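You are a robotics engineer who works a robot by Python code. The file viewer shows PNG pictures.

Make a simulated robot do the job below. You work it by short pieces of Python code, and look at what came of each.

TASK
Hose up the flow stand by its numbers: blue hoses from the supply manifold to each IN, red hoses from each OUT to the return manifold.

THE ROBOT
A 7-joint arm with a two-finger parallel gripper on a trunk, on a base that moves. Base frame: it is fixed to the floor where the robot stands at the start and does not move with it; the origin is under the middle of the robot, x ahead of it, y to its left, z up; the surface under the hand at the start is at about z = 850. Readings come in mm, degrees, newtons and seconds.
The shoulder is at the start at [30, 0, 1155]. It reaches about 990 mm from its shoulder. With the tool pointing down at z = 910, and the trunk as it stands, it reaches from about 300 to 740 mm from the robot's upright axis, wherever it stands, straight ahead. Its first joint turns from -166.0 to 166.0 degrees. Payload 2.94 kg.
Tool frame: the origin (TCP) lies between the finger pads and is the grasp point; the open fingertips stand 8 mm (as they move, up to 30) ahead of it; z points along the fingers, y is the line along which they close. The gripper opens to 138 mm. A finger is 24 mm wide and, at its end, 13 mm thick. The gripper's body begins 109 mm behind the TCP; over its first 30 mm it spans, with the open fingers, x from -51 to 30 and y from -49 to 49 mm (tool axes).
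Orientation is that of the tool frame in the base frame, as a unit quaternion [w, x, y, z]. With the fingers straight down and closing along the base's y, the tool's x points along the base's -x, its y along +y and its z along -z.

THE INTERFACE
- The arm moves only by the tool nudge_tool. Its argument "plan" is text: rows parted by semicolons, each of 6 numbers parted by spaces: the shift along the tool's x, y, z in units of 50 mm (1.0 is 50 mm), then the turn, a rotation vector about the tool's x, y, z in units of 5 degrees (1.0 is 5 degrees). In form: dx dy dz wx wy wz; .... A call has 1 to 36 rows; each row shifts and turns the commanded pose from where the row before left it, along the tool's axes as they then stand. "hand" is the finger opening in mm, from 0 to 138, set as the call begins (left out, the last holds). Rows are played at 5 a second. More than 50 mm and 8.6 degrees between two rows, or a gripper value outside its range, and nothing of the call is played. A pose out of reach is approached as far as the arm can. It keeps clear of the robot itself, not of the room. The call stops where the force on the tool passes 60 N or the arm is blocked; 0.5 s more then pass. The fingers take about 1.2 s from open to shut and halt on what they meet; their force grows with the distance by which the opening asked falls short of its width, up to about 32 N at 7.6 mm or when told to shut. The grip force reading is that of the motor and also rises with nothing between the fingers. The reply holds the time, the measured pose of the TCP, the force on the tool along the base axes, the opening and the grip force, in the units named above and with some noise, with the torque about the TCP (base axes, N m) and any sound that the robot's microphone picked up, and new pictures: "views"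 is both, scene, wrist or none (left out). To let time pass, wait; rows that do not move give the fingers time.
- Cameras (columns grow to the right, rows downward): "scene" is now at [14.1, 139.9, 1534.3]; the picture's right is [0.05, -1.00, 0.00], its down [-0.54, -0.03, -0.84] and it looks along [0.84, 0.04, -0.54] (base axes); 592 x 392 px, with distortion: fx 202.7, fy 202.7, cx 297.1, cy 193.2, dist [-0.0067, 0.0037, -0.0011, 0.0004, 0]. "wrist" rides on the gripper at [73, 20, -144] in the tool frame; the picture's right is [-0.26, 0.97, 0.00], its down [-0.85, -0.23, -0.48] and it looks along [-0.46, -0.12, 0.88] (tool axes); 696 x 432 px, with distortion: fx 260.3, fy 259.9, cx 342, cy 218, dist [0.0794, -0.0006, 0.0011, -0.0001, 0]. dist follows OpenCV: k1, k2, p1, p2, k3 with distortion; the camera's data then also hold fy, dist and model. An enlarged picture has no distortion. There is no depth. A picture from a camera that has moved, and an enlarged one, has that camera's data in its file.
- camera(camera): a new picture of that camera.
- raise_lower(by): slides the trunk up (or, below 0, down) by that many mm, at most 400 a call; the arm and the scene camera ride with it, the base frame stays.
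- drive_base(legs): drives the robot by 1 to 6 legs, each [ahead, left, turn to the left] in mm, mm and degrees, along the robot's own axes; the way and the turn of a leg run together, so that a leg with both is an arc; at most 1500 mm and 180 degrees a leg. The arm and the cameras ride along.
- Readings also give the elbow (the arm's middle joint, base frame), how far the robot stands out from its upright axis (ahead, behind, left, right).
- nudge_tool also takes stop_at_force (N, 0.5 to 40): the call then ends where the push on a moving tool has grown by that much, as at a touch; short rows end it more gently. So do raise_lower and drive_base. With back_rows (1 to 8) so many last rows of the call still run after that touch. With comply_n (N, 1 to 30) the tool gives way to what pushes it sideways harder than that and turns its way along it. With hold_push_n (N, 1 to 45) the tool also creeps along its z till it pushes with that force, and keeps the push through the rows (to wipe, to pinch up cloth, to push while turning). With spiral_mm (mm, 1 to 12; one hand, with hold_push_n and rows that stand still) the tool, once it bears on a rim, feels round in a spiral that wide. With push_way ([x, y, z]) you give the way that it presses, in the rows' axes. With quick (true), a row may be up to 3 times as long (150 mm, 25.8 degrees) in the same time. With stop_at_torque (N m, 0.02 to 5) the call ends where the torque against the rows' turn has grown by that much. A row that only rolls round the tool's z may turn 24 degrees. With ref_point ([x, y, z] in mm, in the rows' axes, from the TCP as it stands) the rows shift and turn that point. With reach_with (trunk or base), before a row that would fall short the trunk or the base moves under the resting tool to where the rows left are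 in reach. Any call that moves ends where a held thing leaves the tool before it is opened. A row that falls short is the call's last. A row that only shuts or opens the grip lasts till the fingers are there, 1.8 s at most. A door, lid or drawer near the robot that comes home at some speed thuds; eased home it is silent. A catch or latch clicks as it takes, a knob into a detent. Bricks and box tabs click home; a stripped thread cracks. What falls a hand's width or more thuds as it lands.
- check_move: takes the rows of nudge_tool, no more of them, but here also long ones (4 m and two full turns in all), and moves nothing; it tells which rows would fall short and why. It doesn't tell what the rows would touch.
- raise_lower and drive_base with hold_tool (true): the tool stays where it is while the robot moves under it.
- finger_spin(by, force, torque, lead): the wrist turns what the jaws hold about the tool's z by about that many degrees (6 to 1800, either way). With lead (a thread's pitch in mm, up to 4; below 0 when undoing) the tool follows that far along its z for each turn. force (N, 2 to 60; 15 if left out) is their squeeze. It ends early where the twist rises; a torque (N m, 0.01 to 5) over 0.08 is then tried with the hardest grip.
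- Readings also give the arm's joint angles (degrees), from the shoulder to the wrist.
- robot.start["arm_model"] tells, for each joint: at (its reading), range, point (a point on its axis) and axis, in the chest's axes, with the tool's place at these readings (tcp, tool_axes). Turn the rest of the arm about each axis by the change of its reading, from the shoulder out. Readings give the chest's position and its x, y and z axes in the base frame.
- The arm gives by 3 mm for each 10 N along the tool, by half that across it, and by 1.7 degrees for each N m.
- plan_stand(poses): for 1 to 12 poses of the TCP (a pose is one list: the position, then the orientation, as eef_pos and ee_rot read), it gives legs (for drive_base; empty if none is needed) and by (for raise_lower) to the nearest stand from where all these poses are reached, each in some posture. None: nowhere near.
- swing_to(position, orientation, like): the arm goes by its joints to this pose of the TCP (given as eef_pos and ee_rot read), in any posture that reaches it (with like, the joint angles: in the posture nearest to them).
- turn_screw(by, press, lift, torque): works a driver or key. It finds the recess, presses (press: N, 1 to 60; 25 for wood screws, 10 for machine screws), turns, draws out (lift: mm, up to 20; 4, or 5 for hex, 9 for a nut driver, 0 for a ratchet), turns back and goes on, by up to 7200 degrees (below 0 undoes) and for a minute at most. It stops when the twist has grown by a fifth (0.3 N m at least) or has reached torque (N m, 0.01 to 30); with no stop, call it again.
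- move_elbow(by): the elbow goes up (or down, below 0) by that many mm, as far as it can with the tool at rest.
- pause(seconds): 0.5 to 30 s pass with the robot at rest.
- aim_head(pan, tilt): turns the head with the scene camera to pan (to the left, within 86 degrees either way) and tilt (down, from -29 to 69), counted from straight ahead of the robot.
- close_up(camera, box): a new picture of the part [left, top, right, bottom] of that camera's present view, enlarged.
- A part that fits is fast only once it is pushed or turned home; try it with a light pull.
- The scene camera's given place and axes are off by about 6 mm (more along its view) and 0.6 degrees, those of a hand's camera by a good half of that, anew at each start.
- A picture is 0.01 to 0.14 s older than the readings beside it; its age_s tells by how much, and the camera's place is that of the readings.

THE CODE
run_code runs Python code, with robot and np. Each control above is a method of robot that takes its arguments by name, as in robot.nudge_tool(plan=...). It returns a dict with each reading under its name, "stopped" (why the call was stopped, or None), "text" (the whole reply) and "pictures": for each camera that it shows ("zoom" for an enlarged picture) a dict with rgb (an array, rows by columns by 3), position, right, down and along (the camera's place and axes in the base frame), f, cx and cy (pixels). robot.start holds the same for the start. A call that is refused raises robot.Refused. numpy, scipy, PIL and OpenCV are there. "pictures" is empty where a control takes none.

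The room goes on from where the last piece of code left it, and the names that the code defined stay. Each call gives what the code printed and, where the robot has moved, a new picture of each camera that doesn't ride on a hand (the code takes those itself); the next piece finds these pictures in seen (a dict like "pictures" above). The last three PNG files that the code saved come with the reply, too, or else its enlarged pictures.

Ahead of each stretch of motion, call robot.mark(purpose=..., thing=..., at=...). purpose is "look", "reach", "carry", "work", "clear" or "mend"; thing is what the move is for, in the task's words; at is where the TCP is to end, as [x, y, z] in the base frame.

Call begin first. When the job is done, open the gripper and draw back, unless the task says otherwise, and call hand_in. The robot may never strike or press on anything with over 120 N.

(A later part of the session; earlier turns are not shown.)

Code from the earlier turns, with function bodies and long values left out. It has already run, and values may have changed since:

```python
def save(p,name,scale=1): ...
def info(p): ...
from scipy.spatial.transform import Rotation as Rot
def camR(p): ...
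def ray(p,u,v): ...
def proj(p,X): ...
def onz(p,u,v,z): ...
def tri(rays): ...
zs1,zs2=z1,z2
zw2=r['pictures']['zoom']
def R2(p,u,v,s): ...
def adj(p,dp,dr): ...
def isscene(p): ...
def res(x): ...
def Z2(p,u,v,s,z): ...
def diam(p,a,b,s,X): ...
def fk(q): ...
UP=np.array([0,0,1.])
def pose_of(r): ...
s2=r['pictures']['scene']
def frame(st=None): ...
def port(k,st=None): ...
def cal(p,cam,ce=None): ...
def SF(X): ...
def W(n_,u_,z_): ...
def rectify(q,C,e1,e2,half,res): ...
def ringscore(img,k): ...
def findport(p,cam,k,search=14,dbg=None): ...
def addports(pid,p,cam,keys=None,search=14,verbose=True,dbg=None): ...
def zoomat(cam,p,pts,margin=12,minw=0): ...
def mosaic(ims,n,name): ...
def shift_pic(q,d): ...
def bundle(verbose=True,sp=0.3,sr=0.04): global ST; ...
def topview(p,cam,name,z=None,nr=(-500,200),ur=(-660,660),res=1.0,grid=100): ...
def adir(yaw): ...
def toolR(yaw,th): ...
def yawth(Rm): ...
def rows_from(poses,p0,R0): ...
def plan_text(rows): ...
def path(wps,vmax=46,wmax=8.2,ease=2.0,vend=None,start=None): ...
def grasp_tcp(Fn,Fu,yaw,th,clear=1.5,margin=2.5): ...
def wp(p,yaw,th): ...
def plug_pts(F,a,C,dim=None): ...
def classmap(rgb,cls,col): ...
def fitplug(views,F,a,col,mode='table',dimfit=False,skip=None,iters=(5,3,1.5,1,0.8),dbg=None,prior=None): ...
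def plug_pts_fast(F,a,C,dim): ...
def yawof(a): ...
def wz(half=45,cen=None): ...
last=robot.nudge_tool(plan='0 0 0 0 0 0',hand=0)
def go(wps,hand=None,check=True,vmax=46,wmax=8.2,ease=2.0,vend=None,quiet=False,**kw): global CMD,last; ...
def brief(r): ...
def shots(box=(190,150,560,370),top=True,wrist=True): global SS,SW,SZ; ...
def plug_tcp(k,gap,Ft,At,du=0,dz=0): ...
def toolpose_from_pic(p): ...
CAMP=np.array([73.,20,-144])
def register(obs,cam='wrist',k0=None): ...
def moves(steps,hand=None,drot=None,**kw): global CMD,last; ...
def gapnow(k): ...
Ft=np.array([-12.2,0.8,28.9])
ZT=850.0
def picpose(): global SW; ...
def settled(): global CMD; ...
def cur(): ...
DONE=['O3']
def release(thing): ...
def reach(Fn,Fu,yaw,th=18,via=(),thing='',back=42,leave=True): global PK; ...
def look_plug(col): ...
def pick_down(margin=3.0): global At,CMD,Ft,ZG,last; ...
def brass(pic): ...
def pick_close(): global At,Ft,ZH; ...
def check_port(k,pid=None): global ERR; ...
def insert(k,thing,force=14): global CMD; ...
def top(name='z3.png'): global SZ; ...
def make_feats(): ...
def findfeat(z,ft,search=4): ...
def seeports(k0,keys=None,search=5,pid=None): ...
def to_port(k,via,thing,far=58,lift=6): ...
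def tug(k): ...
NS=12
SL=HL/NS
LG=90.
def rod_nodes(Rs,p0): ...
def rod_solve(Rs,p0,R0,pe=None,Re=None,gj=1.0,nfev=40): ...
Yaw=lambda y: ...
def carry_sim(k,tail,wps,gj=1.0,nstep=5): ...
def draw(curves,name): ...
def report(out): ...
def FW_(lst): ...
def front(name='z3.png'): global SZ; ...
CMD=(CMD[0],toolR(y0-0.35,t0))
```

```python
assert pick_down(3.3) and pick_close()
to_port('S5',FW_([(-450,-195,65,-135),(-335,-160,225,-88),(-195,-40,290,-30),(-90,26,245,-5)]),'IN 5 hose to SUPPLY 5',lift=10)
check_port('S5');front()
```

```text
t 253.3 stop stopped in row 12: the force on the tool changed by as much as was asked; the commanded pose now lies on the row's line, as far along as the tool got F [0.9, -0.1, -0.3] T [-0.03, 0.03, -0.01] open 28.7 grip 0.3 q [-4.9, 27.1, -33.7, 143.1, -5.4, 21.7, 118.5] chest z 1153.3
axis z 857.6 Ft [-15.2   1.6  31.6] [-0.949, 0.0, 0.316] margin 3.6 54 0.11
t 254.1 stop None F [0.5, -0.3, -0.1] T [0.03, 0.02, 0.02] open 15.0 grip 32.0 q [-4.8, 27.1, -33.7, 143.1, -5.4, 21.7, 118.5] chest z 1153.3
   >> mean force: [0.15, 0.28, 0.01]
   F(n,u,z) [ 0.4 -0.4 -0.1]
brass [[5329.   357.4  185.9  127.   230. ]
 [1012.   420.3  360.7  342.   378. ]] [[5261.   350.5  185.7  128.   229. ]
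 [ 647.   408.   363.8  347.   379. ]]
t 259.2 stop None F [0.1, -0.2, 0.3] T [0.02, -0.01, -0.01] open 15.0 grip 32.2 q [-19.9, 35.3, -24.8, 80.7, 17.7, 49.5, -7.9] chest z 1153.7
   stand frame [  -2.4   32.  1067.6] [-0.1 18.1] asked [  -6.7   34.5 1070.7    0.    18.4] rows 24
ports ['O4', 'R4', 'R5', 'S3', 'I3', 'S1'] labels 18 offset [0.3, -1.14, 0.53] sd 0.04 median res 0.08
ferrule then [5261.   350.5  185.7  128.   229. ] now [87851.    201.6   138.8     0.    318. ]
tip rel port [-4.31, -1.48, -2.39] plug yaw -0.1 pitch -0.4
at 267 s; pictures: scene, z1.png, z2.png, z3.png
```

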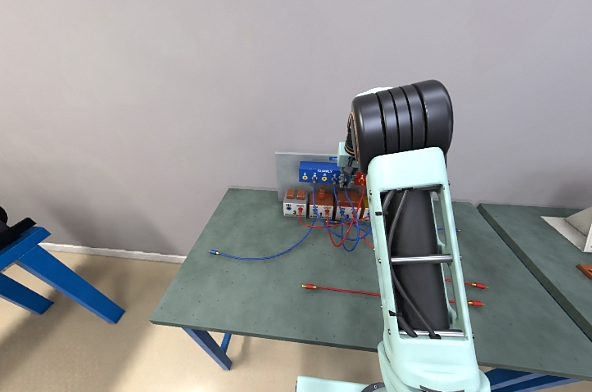

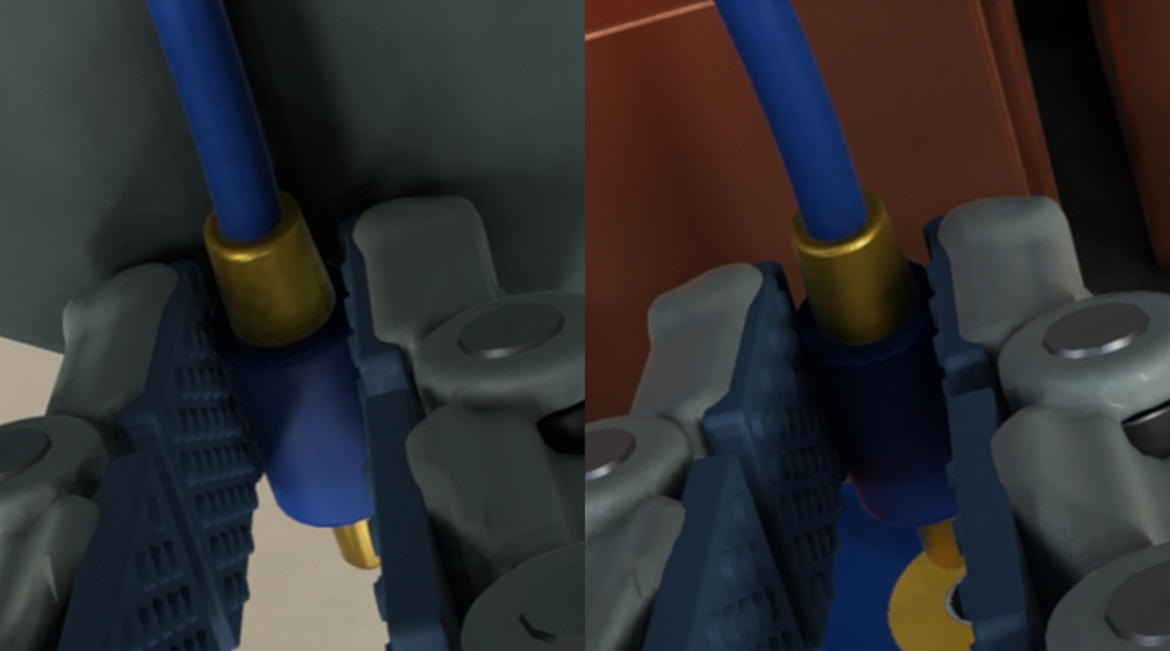

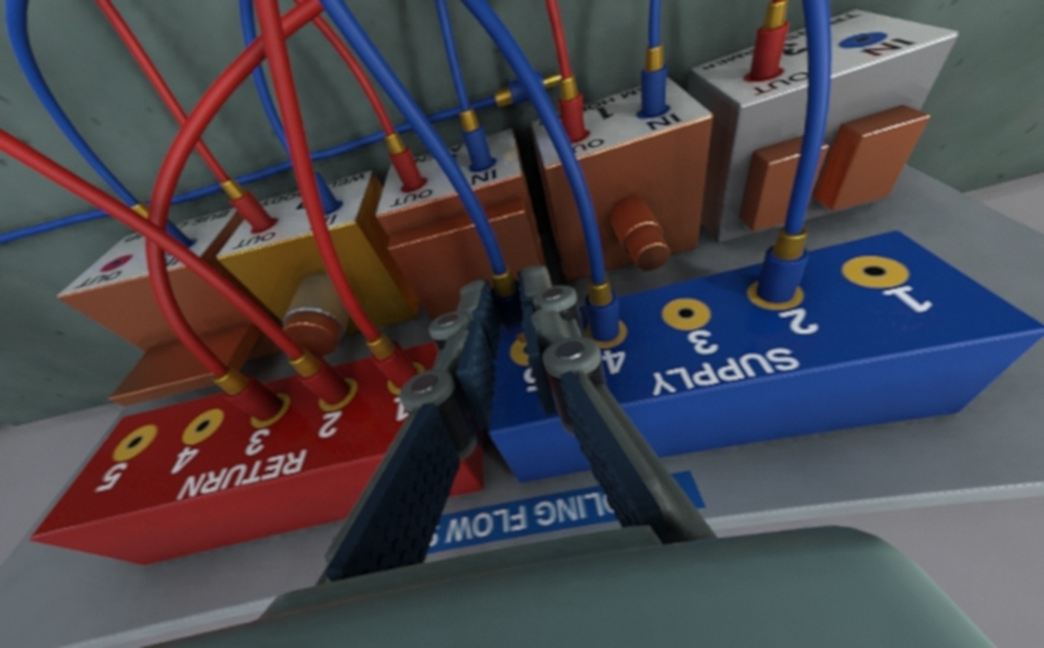

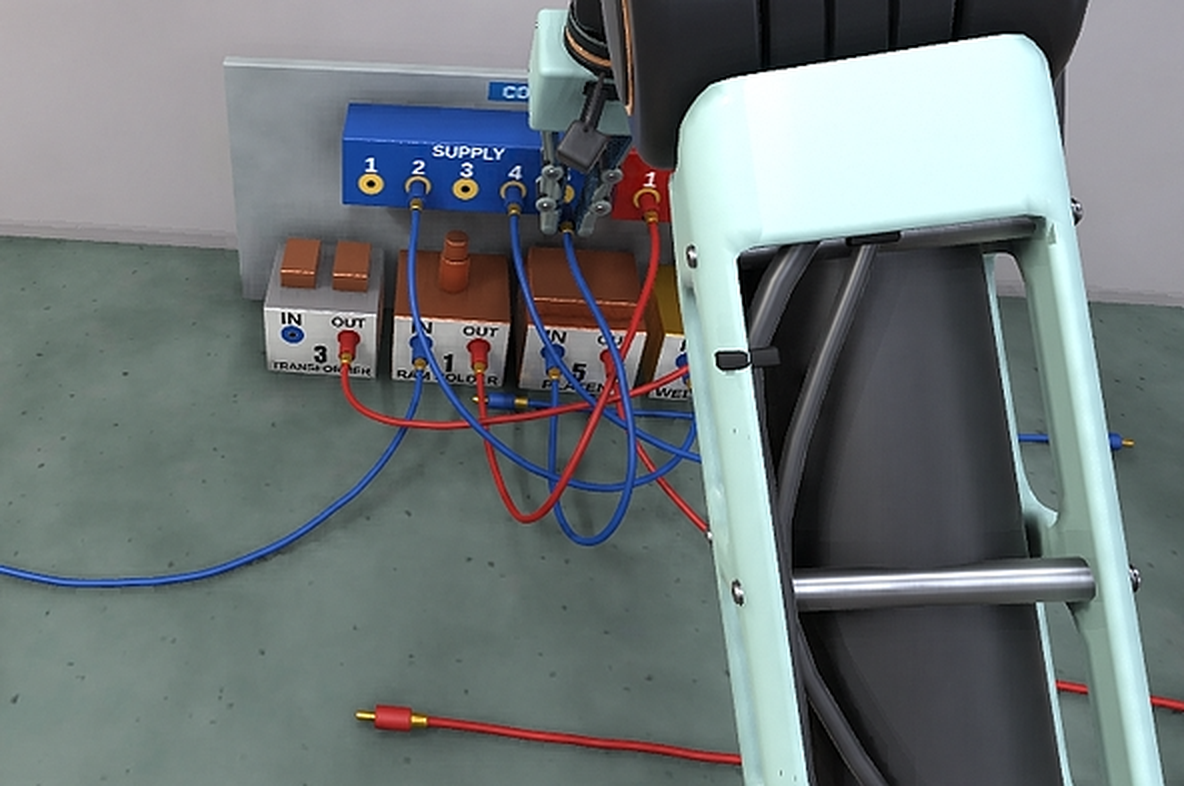

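```python
assert insert('S5','IN 5 hose plug into SUPPLY 5') and tug('S5')
release('blue hose plug in SUPPLY 5')
reach(-268,-425,-97,via=[(-110,-90,1140,-25,18),(-220,-300,1060,-75,18)],thing='free plug of the OUT 5 hose')
nm,er=look_plug('r');top()
```

```text
t 270.3 stop stopped in row 12: the force on the tool changed by as much as was asked; the commanded pose now lies on the row's line, as far along as the tool got F [-3.3, -1.5, 2.2] T [-0.03, 0.06, 0.0] open 15.0 grip 31.4 q [-18.5, 38.7, -24.2, 74.3, 17.8, 53.3, -7.0] chest z 1153.7
   >> heard: snap
   F(n,u,z) [-3.6 -0.3  2.2]
ports ['R4', 'R5', 'S3', 'S1'] labels 18 offset [0.32, -0.3, -0.49] sd 0.05 median res 0.08
sleeve front rel port [-0.41, 0.02, -0.35]
ports ['R4', 'R5', 'S3', 'S1'] labels 18 offset [0.33, -0.3, -0.49] sd 0.05 median res 0.08
t 271.4 stop None F [4.9, 0.9, -0.4] T [-0.01, -0.08, -0.03] open 15.0 grip 32.1 q [-19.0, 37.6, -24.3, 76.4, 17.8, 50.9, -7.1] chest z 1153.7
   >> mean force: [4.62, -0.17, -0.21]
   F(n,u,z) [ 4.9 -0.8 -0.4]
ports ['R4', 'R5', 'S3', 'S1'] labels 18 offset [-0.75, -0.06, -0.78] sd 0.05 median res 0.13
pull 4.3 N, plug moved -0.05 mm
t 272.7 stop None F [0.4, -0.4, 0.1] T [-0.01, 0.0, 0.01] open 27.7 grip 0.0 q [-19.0, 37.6, -24.3, 76.4, 17.7, 51.0, -7.0] chest z 1153.7
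   >> mean force: [0.09, 0.03, 0.31]
   F(n,u,z) [ 0.2 -0.5  0.1]
t 276.7 stop None F [0.1, 0.3, -0.7] T [0.04, 0.03, 0.02] open 27.7 grip 0.1 q [5.3, 44.8, -43.9, 103.0, 24.7, 34.5, 40.2] chest z 1153.7
   stand frame [-267.3 -388.2  924.3] [-97.   17.9] asked [-263.6 -389.2  921.9  -97.    18. ] rows 18
plug [-269.6 -423.2  857.4] -97.7 56 0.1
at 277 s; pictures: scene, z1.png, z2.png, z3.png
```

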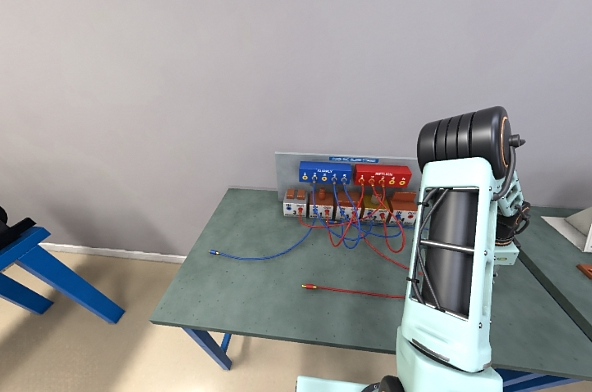

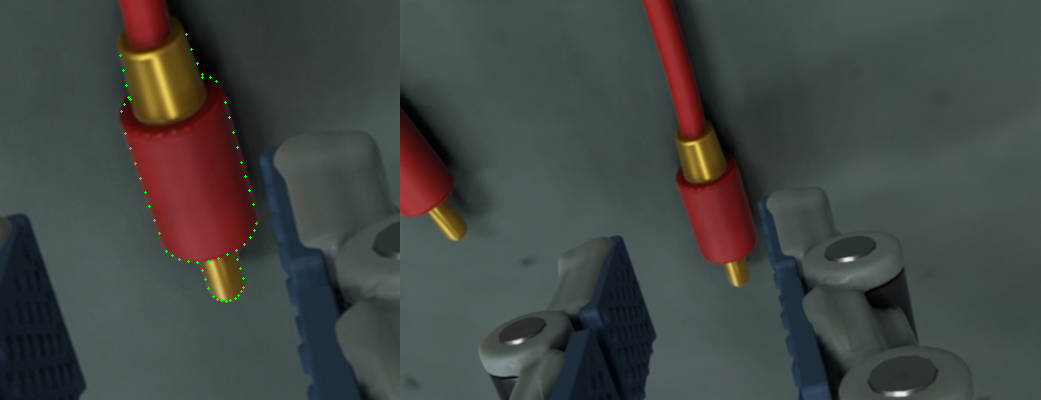

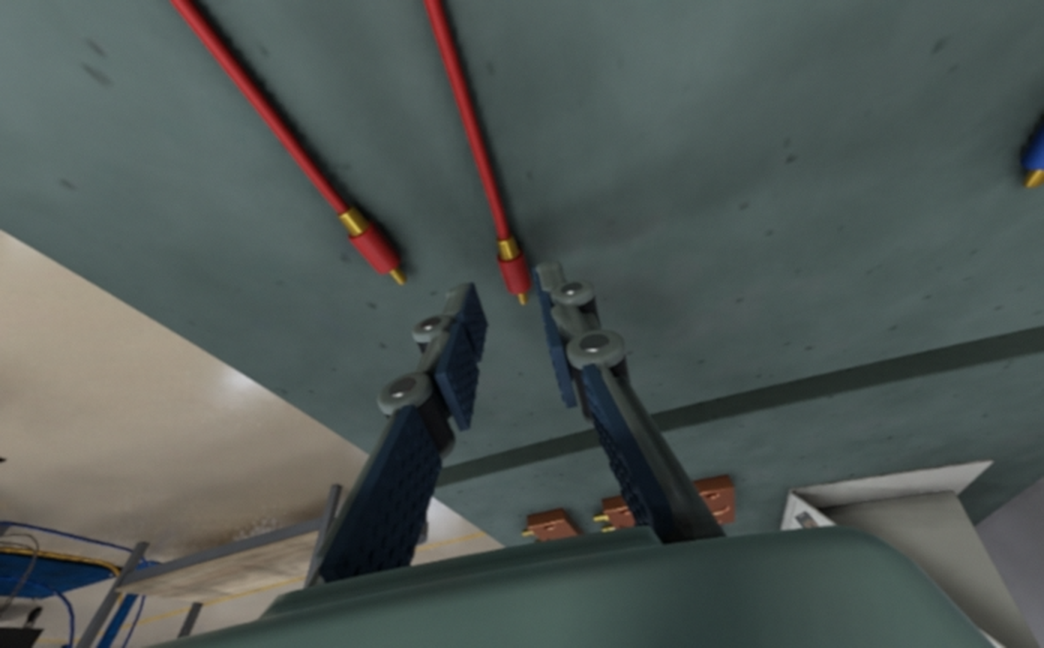

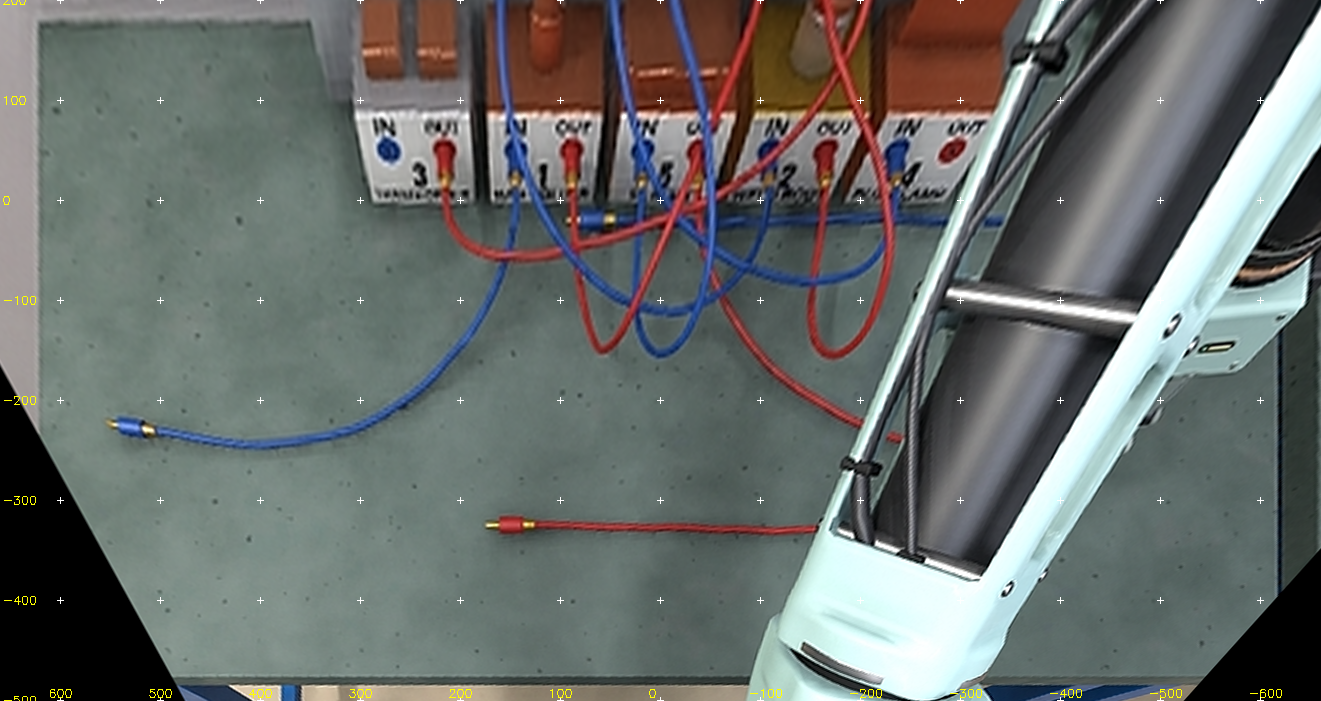

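```python
assert pick_down(3.3) and pick_close()
to_port('R5',FW_([(-268,-410,70,-95),(-245,-295,235,-60),(-140,-212,260,-17)]),'OUT 5 hose to RETURN 5',lift=10)
check_port('R5');front()
```

```text
t 279.9 stop stopped in row 14: the force on the tool changed by as much as was asked; the commanded pose now lies on the row's line, as far along as the tool got F [-0.5, -0.1, 0.0] T [-0.03, 0.0, 0.01] open 27.7 grip 0.0 q [9.2, 49.5, -40.2, 101.4, 27.1, 30.8, 39.0] chest z 1153.6
axis z 857.7 Ft [-14.1   0.7  31. ] [-0.951, -0.002, 0.308] margin 2.4 58 0.06
t 280.7 stop None F [0.3, 0.2, 0.4] T [0.03, -0.04, 0.01] open 15.3 grip 31.5 q [9.2, 49.5, -40.2, 101.4, 27.1, 30.8, 39.0] chest z 1153.6
   >> mean force: [0.13, -0.21, 0.19]
   F(n,u,z) [0.3 0.1 0.4]
brass [[5770.   348.7  178.8  119.   224. ]
 [1115.   412.7  356.5  336.   376. ]] [[5755.   346.8  179.9  121.   226. ]
 [ 731.   406.5  359.   340.   377. ]]
t 285.1 stop None F [0.5, 0.5, -0.6] T [-0.04, -0.02, -0.04] open 15.3 grip 31.8 q [3.2, 40.9, -27.0, 71.6, 28.8, 56.9, -34.8] chest z 1154.0
   stand frame [  -3.9 -195.  1068.1] [ 0.1 17.6] asked [  -5.2 -195.5 1070.6    0.    18. ] rows 19
ports ['O4', 'R4'] labels 11 offset [-1.08, -0.25, -0.51] sd 0.12 median res 0.09
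ferrule then [5755.   346.8  179.9  121.   226. ] now [90346.    191.8   123.8     0.    323. ]
tip rel port [-5.71, 0.79, -0.73] plug yaw 0.1 pitch -0.3
at 285 s; pictures: scene, z1.png, z2.png, z3.png
```

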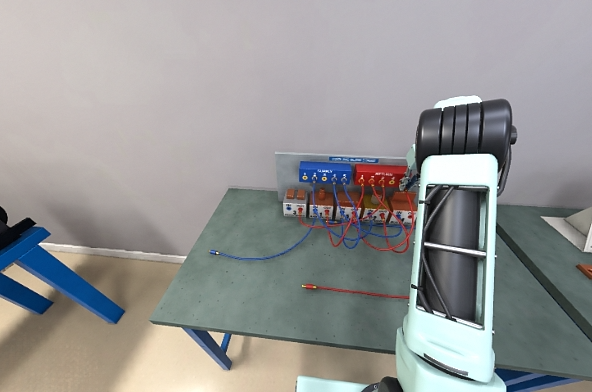

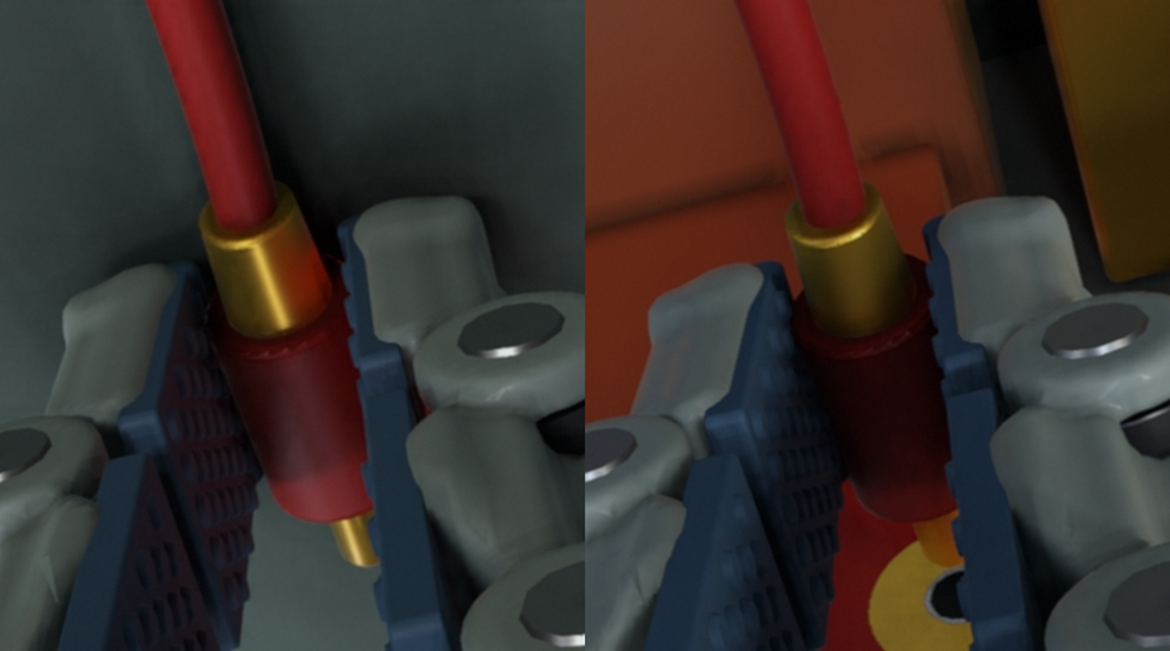

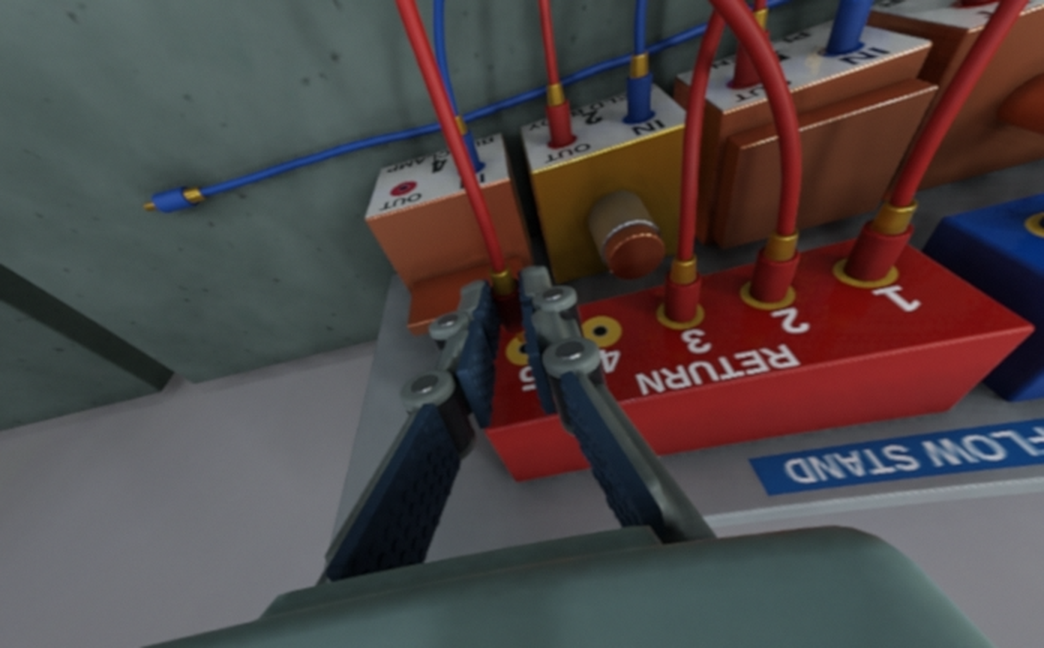

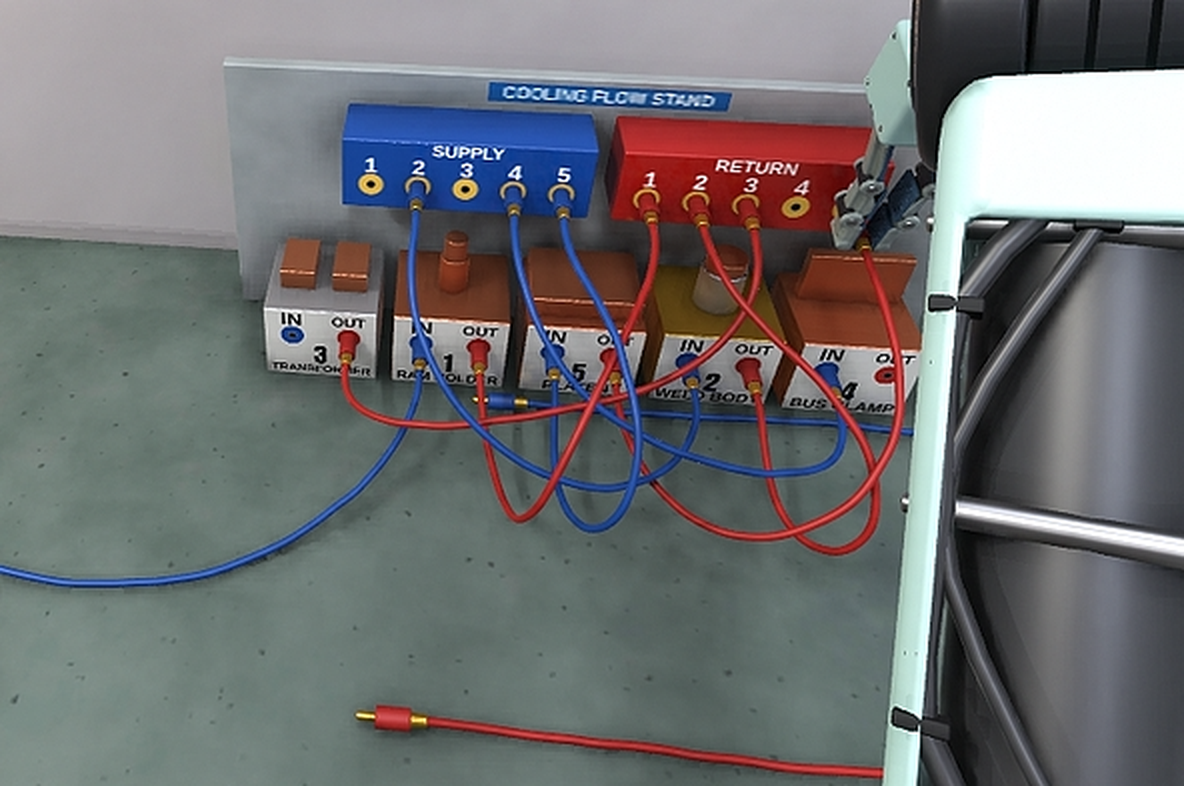

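```python
assert insert('R5','OUT 5 hose plug into RETURN 5') and tug('R5')
for a_,b_ in[((717,347),(425,470)),((925,308),(292,533))]:
    X,e=tri([R2(cal(zs2,'scene'),*a_,2),R2(cal(zw2,'wrist'),*b_,1.5)]);print('plate',SF(X),e)
for uv in[(876,320),(551,305)]:
    o,d=R2(cal(s2,'scene'),*uv,2);n=frame()[1];print('panel',SF(o+d*(95-SF(o)[0])/(d@n)))
picpose();zz=zoomat('wrist',SW,[W(-16,-480,857),W(-16,-420,857)],18);dbg=[]
F,a,dm,nm,er=fitplug([cal(zz,'wrist')],W(-17,-459,857.4),adir(-87),'b',dbg=dbg,iters=(7,5,3,1.5,1));print(SF(F),yawof(a),nm,er);mosaic(dbg,1,'z2.png')
FE=SF(F);YE=yawof(a)
for th in(20,24,28):
    g=grasp_tcp(FE[0],FE[1],YE,th,clear=0,margin=3.3);Rg=toolR(YE,th)
    rows=path([wp(CMD[0]+UP*30-frame()[1]*12,0,18),(-70,-340,1110,-35,th),wp(g-Rg[:,2]*67,YE,th),wp(g,YE,th)],start=CMD)
    print(th,'camera',SF(g+Rg@CAMP),'wrist',SF(g-Rg[:,2]*272),robot.check_move(plan=plan_text(rows))['text'])
```

```text
t 287.9 stop stopped in row 12: the force on the tool changed by as much as was asked; the commanded pose now lies on the row's line, as far along as the tool got F [-5.2, 0.0, 1.2] T [0.03, 0.08, 0.02] open 15.3 grip 31.5 q [4.6, 45.1, -26.5, 63.7, 28.7, 61.0, -32.6] chest z 1153.5
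   >> heard: snap
   F(n,u,z) [-4.9  1.7  1.2]
ports ['O4', 'R4'] labels 13 offset [-0.81, -0.4, 0.27] sd 0.12 median res 0.17
sleeve front rel port [-0.34, -0.18, -0.21]
ports ['O4', 'R4'] labels 13 offset [-0.81, -0.4, 0.27] sd 0.12 median res 0.17
t 289.0 stop None F [6.2, 2.0, 1.8] T [0.04, -0.1, -0.03] open 15.3 grip 31.5 q [4.1, 43.8, -26.5, 66.2, 28.7, 58.6, -33.3] chest z 1153.7
   >> mean force: [4.83, 2.08, 0.51]
   F(n,u,z) [ 6.5 -0.2  1.8]
ports ['O4', 'R4'] labels 6 offset [-0.65, 0.43, -2.45] sd 0.13 median res 0.07
pull 5.2 N, plug moved -0.07 mm
plate [  55.5 -189.5  983. ] [np.float64(0.882024425229278), np.float64(0.8820244252290569)]
plate [  59.9 -278.2  979.9] [np.float64(1.2276465705774664), np.float64(1.2276465705774595)]
panel [  95.  -321.8 1125.5]
panel [  95.   324.3 1127.7]
[ -20.2 -456.1  857.4] -89.47772121211246 58 0.05923165741744314
20 camera [  -1.5 -313.4  992.4] wrist [ -21.2 -338.4 1137.6] every row is in reach
24 camera [  -1.5 -304.3  983.9] wrist [ -21.4 -319.1 1130.5] every row is in reach
28 camera [  -1.6 -296.   974.7] wrist [ -21.6 -300.6 1122. ] every row is in reach
at 289 s; pictures: scene, z1.png, z2.png
```

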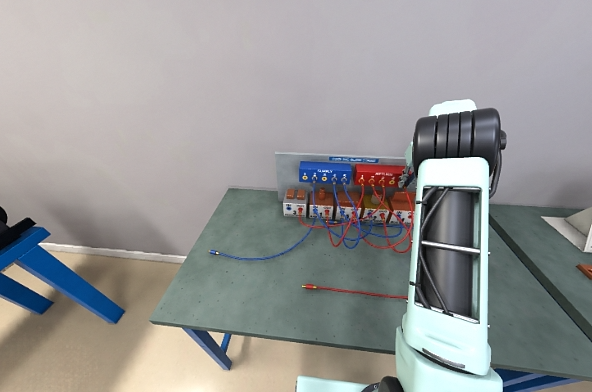

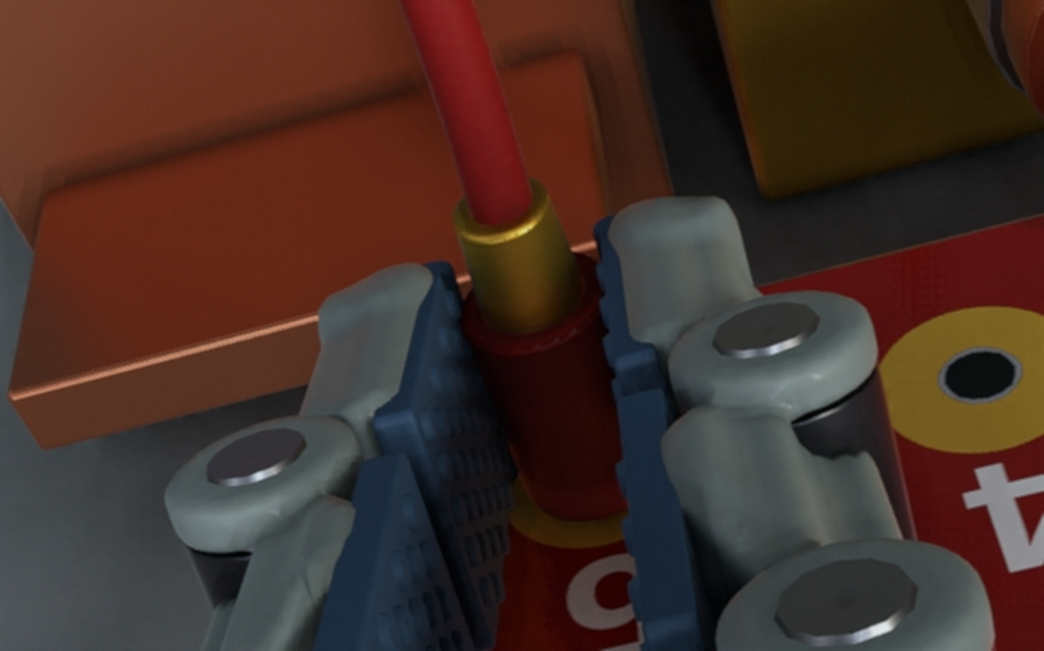

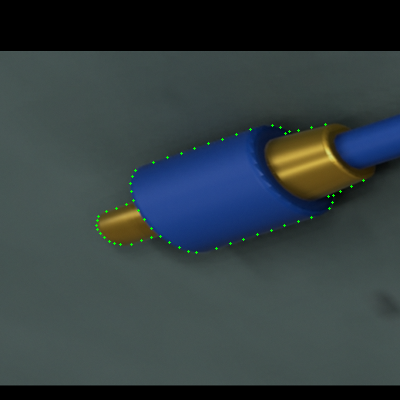

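```python
release('red hose plug in RETURN 5')
reach(FE[0],FE[1],YE,th=21,via=[(-65,-335,1115,-40,20),(-32,-410,1020,-80,21)],thing='blue hose, plug for IN 3')
nm,er=look_plug('b');top()
```

```text
t 290.0 stop None F [0.4, -0.2, -0.6] T [-0.05, -0.04, -0.02] open 27.6 grip 0.0 q [4.1, 43.7, -26.4, 66.3, 28.7, 58.6, -33.3] chest z 1153.7
   >> mean force: [0.3, -0.09, 0.17]
   F(n,u,z) [ 0.3 -0.3 -0.6]
t 293.8 stop None F [0.6, 0.2, -0.8] T [0.0, -0.02, 0.01] open 27.6 grip 0.0 q [14.4, 77.2, -48.6, 34.1, 30.4, 67.1, 54.8] chest z 1152.9
   stand frame [ -23.5 -416.4  919.5] [-89.5  21. ] asked [ -20.5 -416.7  921.2  -89.5   21. ] rows 16
plug [ -20.5 -459.8  857.4] -89.5 57 0.09
at 294 s; pictures: scene, z1.png, z2.png, z3.png
```

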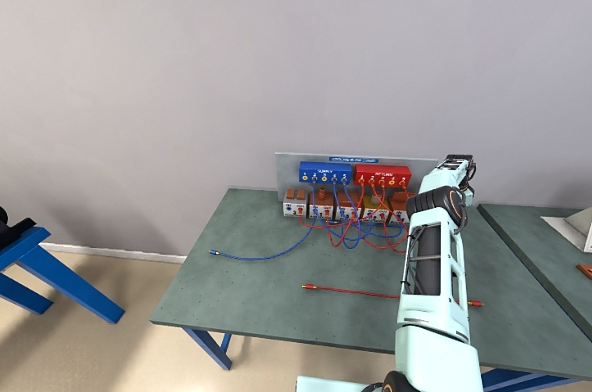

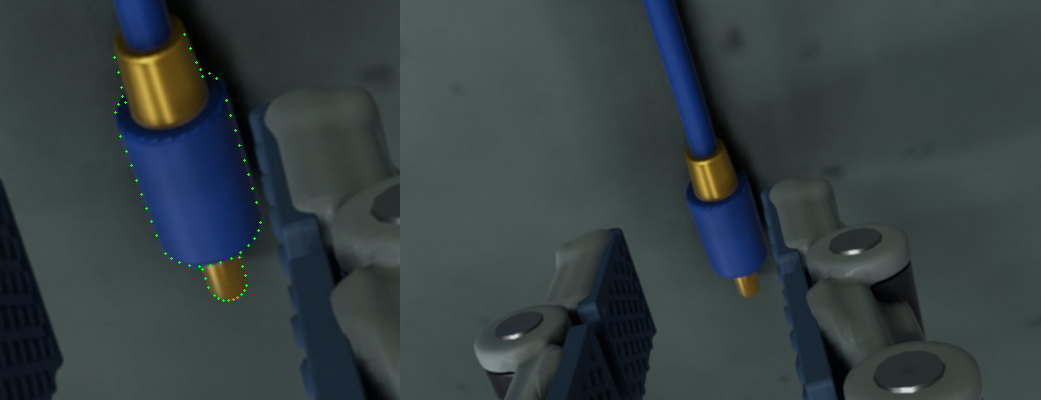

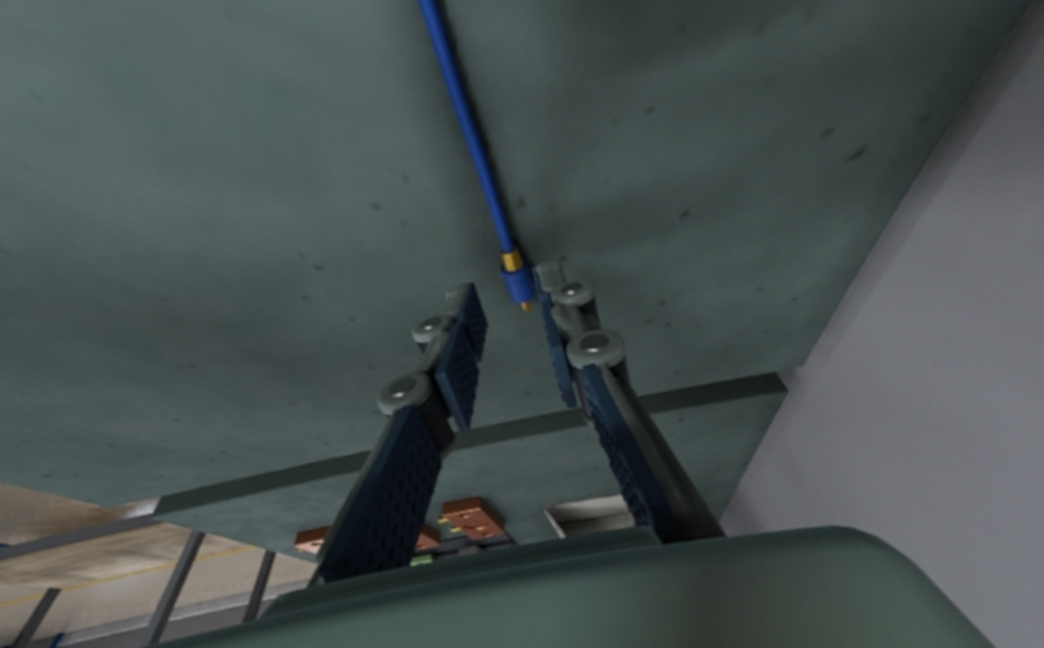

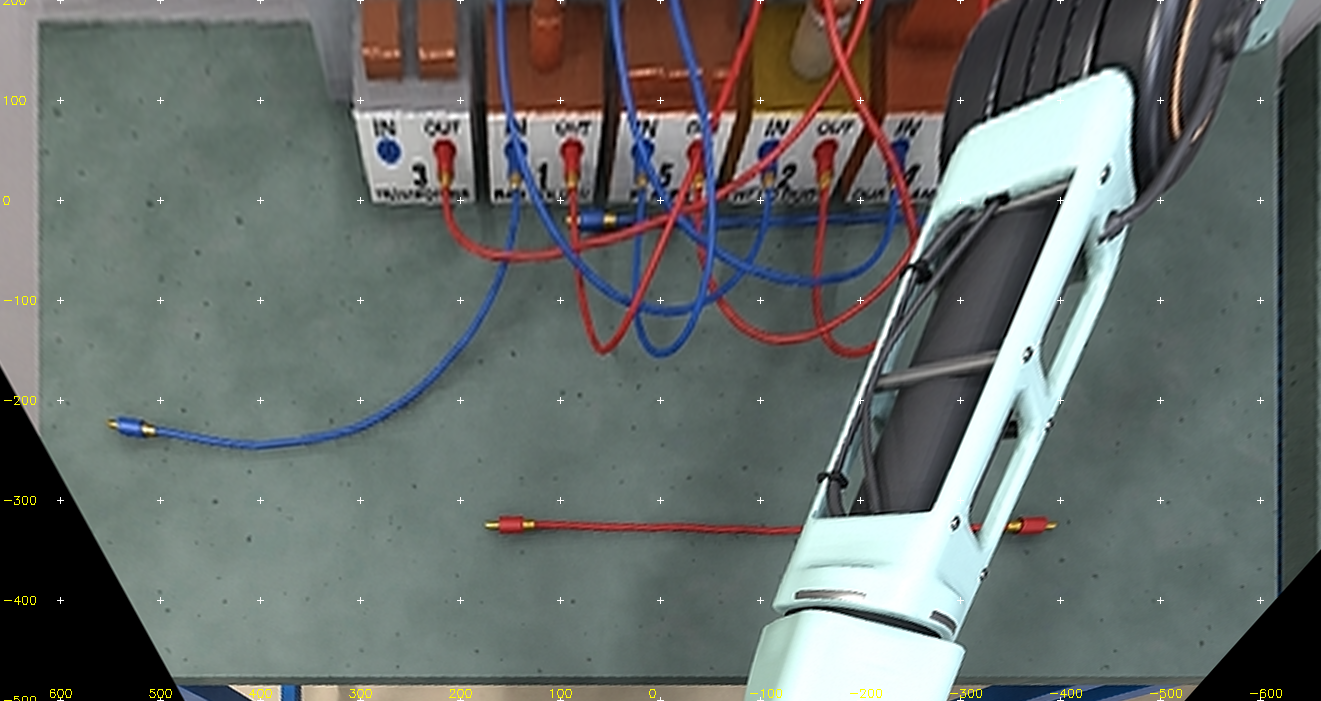

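```python
from PIL import Image
r=robot.camera(camera='scene'); Image.fromarray(r['pictures']['scene']['rgb']).resize((1184,784),Image.LANCZOS).save('s0.png')
r=robot.camera(camera='wrist'); Image.fromarray(r['pictures']['wrist']['rgb']).resize((1392,864),Image.LANCZOS).save('w0.png')
print(r['text'])
print(CMD, DONE)
```

```text
taken
(array([802.1, -80.7, 921.2]), array([[-0.3,  0.9,  0.1],
       [ 0.9,  0.3, -0.3],
       [-0.4,  0. , -0.9]])) ['O3', 'O2', 'I2', 'I1', 'O5', 'O1', 'I4', 'I5', 'R3', 'S4', 'R2', 'S2', 'R1', 'S5', 'R5']
at 294 s; pictures: s0.png, w0.png
```

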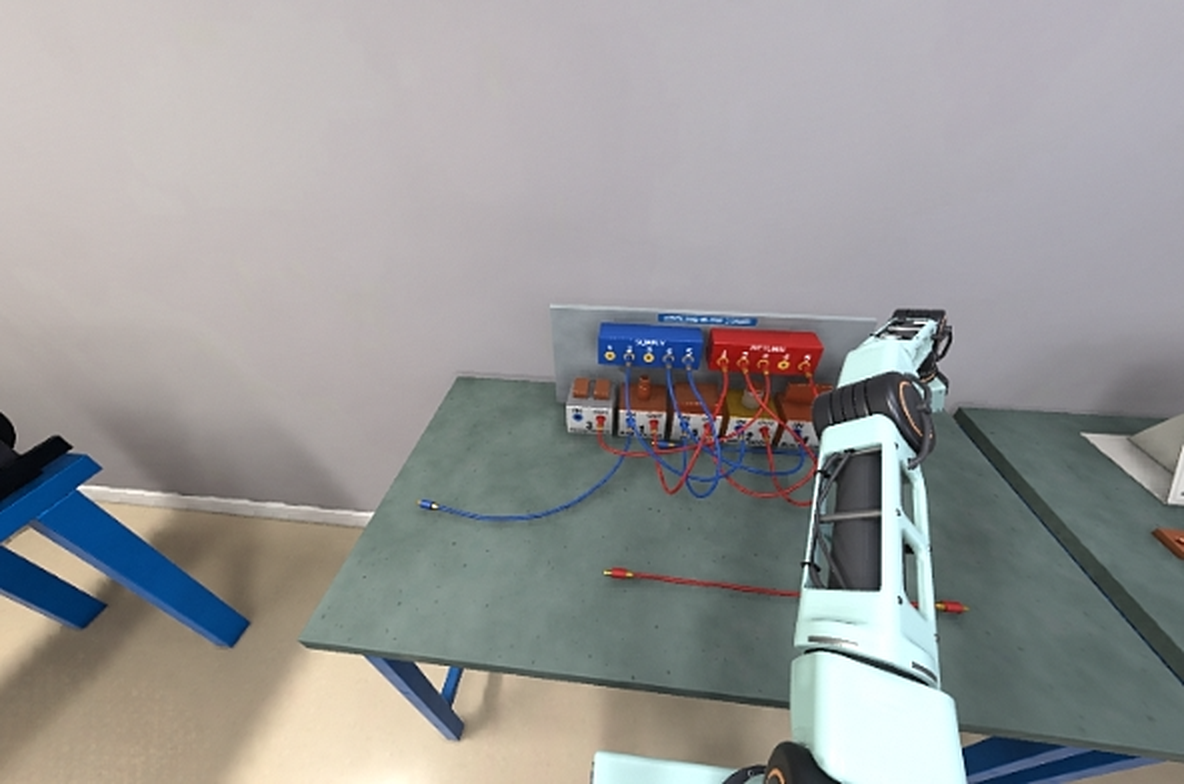

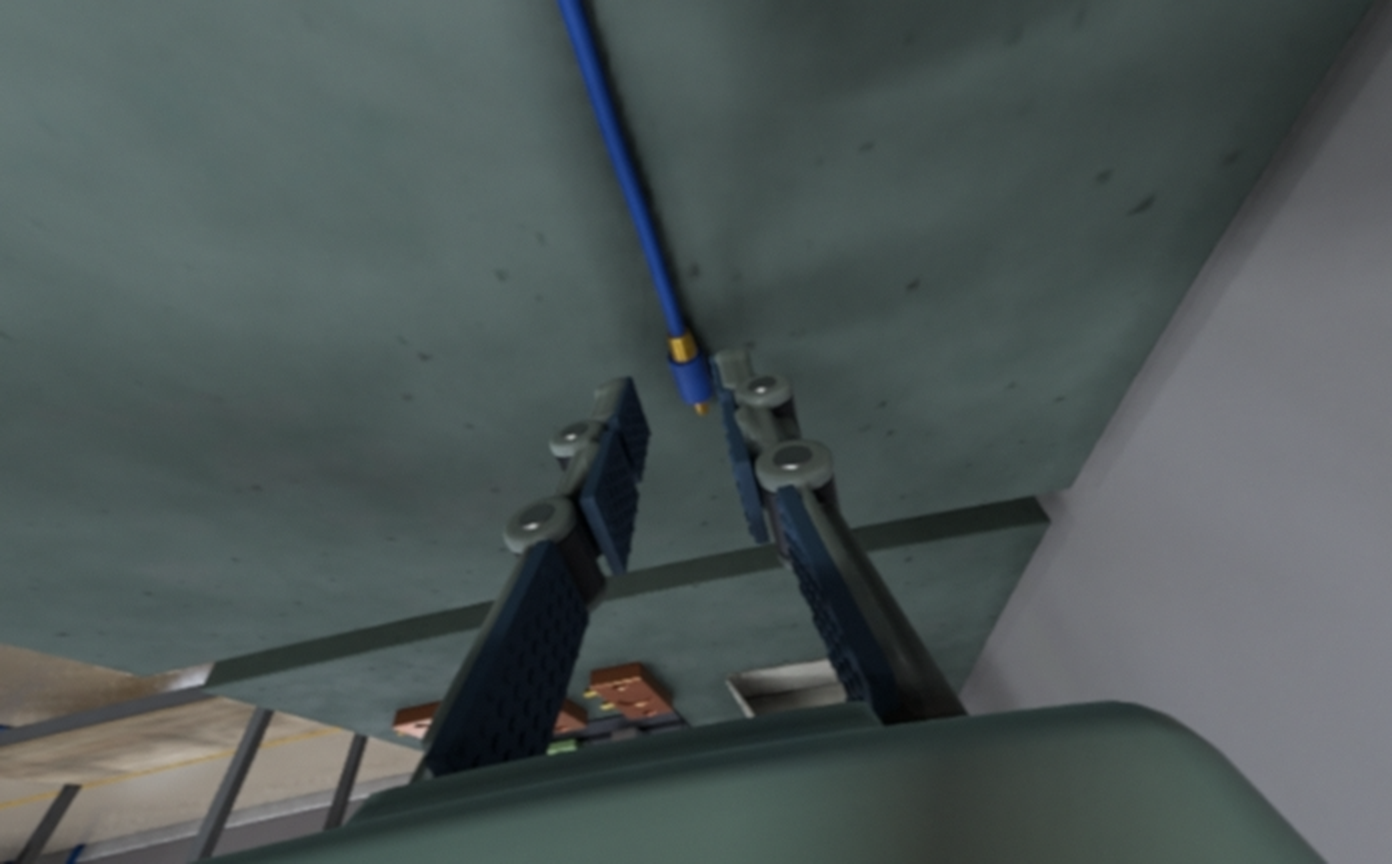

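```python
print(PK['yaw'],PK['th'],SF(PK['F']))
print(pick_down(3.3) and pick_close())
print(last['text'])
```

```text
-89.46184375265834 21 [ -20.5 -459.8  857.4]
t 297.1 stop stopped in row 14: the force on the tool changed by as much as was asked; the commanded pose now lies on the row's line, as far along as the tool got F [0.0, -0.7, 0.7] T [0.0, 0.02, 0.0] open 27.6 grip 0.1 q [20.3, 84.3, -47.9, 21.6, 30.2, 69.5, 57.7] chest z 1152.9
axis z 857.8 Ft [-13.3  -0.3  32.2] [-0.933, -0.005, 0.36] margin 2.1 55 0.05
t 297.8 stop None F [0.4, 0.1, 0.5] T [0.0, -0.01, 0.0] open 14.7 grip 31.5 q [20.2, 84.3, -47.9, 21.7, 30.3, 69.4, 57.7] chest z 1152.9
   >> mean force: [-0.06, 0.15, -0.12]
   F(n,u,z) [ 0.4 -0.   0.5]
brass [[5105.   342.6  180.2  121.   223. ]
 [ 861.   405.6  350.6  333.   366. ]] [[5244.   346.5  179.8  120.   223. ]
 [ 172.   228.9  322.9  312.   331. ]
 [ 552.   406.   350.5  335.   366. ]]
True
time: 297.8
eef_pos: [809.0, -97.3, 882.8]
ee_rot: [0.148, 0.563, 0.806, -0.107]
contact_force: [0.4, 0.1, 0.5]
mean force: [-0.06, 0.15, -0.12]
torque: [0.0, -0.01, 0.0]
opening: 14.7
grip_force: 31.5
joint angles: [20.2, 84.3, -47.9, 21.7, 30.3, 69.4, 57.7]
elbow: [436.8, 72.6, 1165.7]
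joints allow a turn about the tool's z of: [110.0, -230.0]
trunk travel left (down, up): [-374.0, 79.0]
robot x, y, heading: [45.2, 90.5, 19.5]
stands out: [704.0, 283.0, 283.0, 454.0]
chest position: [46.6, 91.0, 1152.9]
chest axes: [[0.9425, 0.3341, 0.0], [-0.3341, 0.9425, 0.0], [0.0, 0.0, 1.0]]
head pan, tilt: [6.5, 37.6]
at 298 s; pictures: scene, z1.png, z2.png
```

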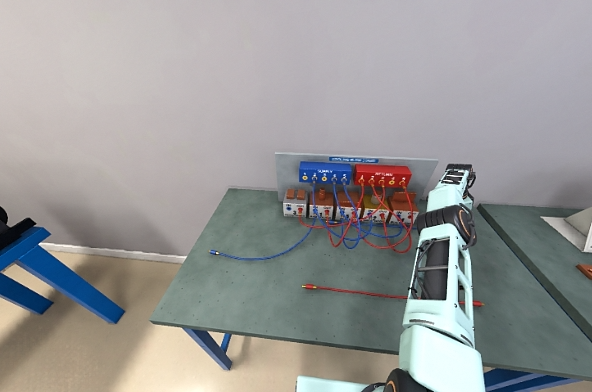

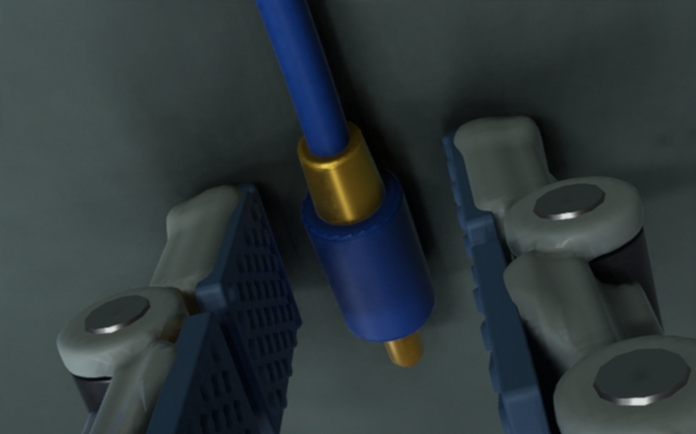

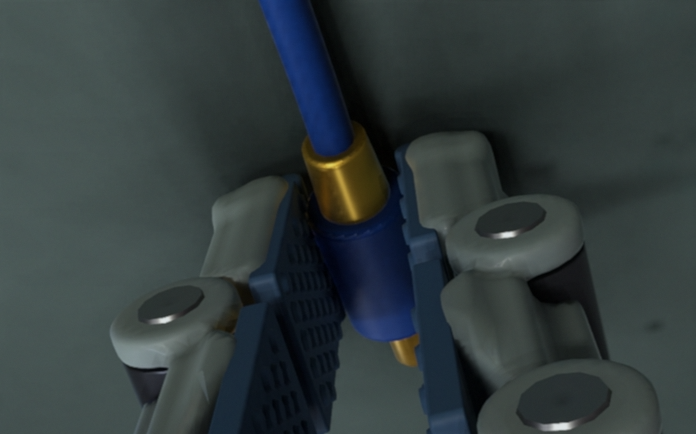

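```python
def FP_(lst): return [wp(W(a,b,ZT+c)-toolR(y,t)@Ft,y,t) for a,b,c,y,t in lst]
P1=FP_([(-45,-505,60,-90,22),(-130,-605,210,-90,28),(-240,-650,390,-90,28),(-310,-520,510,-80,23),(-300,-250,530,-45,21),(-260,60,520,0,21)])
rows=path(P1,start=CMD);print(len(rows))
print(robot.check_move(plan=plan_text(rows[:36]))['text'])
print(np.array(P1))
print(NS,SL,LG)
# hanging shape
Rs=Rot.from_euler('y',np.linspace(10,85,NS)[:,None],degrees=True)
Rs=Yaw(180)*Rs
R,P=rod_solve(Rs,np.array([-335,0,600.]),Yaw(180),nfev=100);print(P.round(0))
```

```text
30
would fall short: row 10, 11, 12 (row 10: the arm is stretched; short by 22.0 mm and 0.0 degrees; another posture of the arm reaches the last pose; with reach_with the robot looks for a place from which the rows are in reach)
[[ -45.5 -480.6  934.9  -90.    22. ]
 [-130.5 -578.2 1082.2  -90.    28. ]
 [-240.5 -623.2 1262.2  -90.    28. ]
 [-314.8 -495.7 1384.4  -80.    23. ]
 [-317.3 -233.4 1405.3  -45.    21. ]
 [-283.9   59.5 1395.3    0.    21. ]]
12 39.0 90.0
[[-335.    0.  600.]
 [-366.   -0.  576.]
 [-380.   -0.  540.]
 [-386.   -0.  501.]
 [-388.   -0.  462.]
 [-390.   -0.  423.]
 [-390.   -0.  384.]
 [-391.   -0.  345.]
 [-391.   -0.  306.]
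 [-391.   -0.  267.]
 [-391.   -0.  228.]
 [-391.   -0.  189.]
 [-391.   -0.  150.]]
at 298 s; pictures: scene
```

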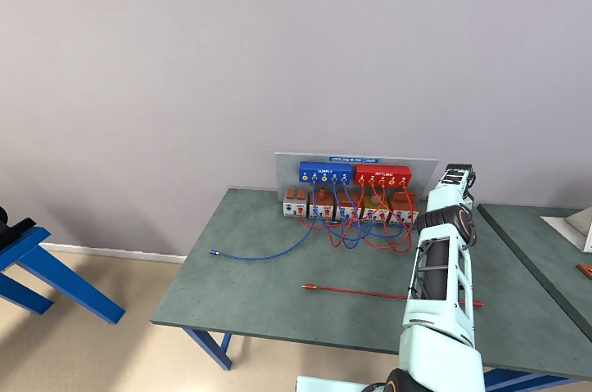

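```python
P1=FP_([(-45,-500,60,-90,24),(-130,-595,210,-88,32),(-250,-630,380,-85,34),(-320,-510,510,-75,27),(-305,-250,545,-42,22),(-270,60,535,0,21)])
rows=path(P1,start=CMD);print(len(rows))
print(robot.check_move(plan=plan_text(rows[:36]))['text'])
print(np.array(P1))
```

```text
29
every row is in reach
[[ -45.5 -474.8  934.   -90.    24. ]
 [-131.5 -566.7 1080.2  -88.    32. ]
 [-253.  -601.1 1249.2  -85.    34. ]
 [-327.3 -484.6 1382.6  -75.    27. ]
 [-323.5 -234.1 1419.9  -42.    22. ]
 [-293.9   59.5 1410.3    0.    21. ]]
at 298 s; pictures: scene
```

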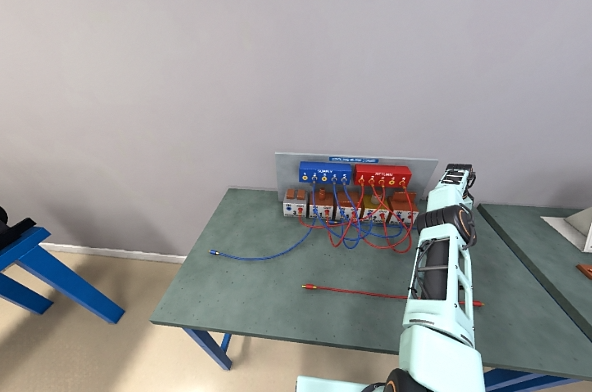

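```python
z=robot.close_up(camera='scene',box=[290,180,430,270])['pictures']['zoom'];save(z,'z1.png',2.2)
top()
```

```text
at 298 s; pictures: z1.png, z3.png
```

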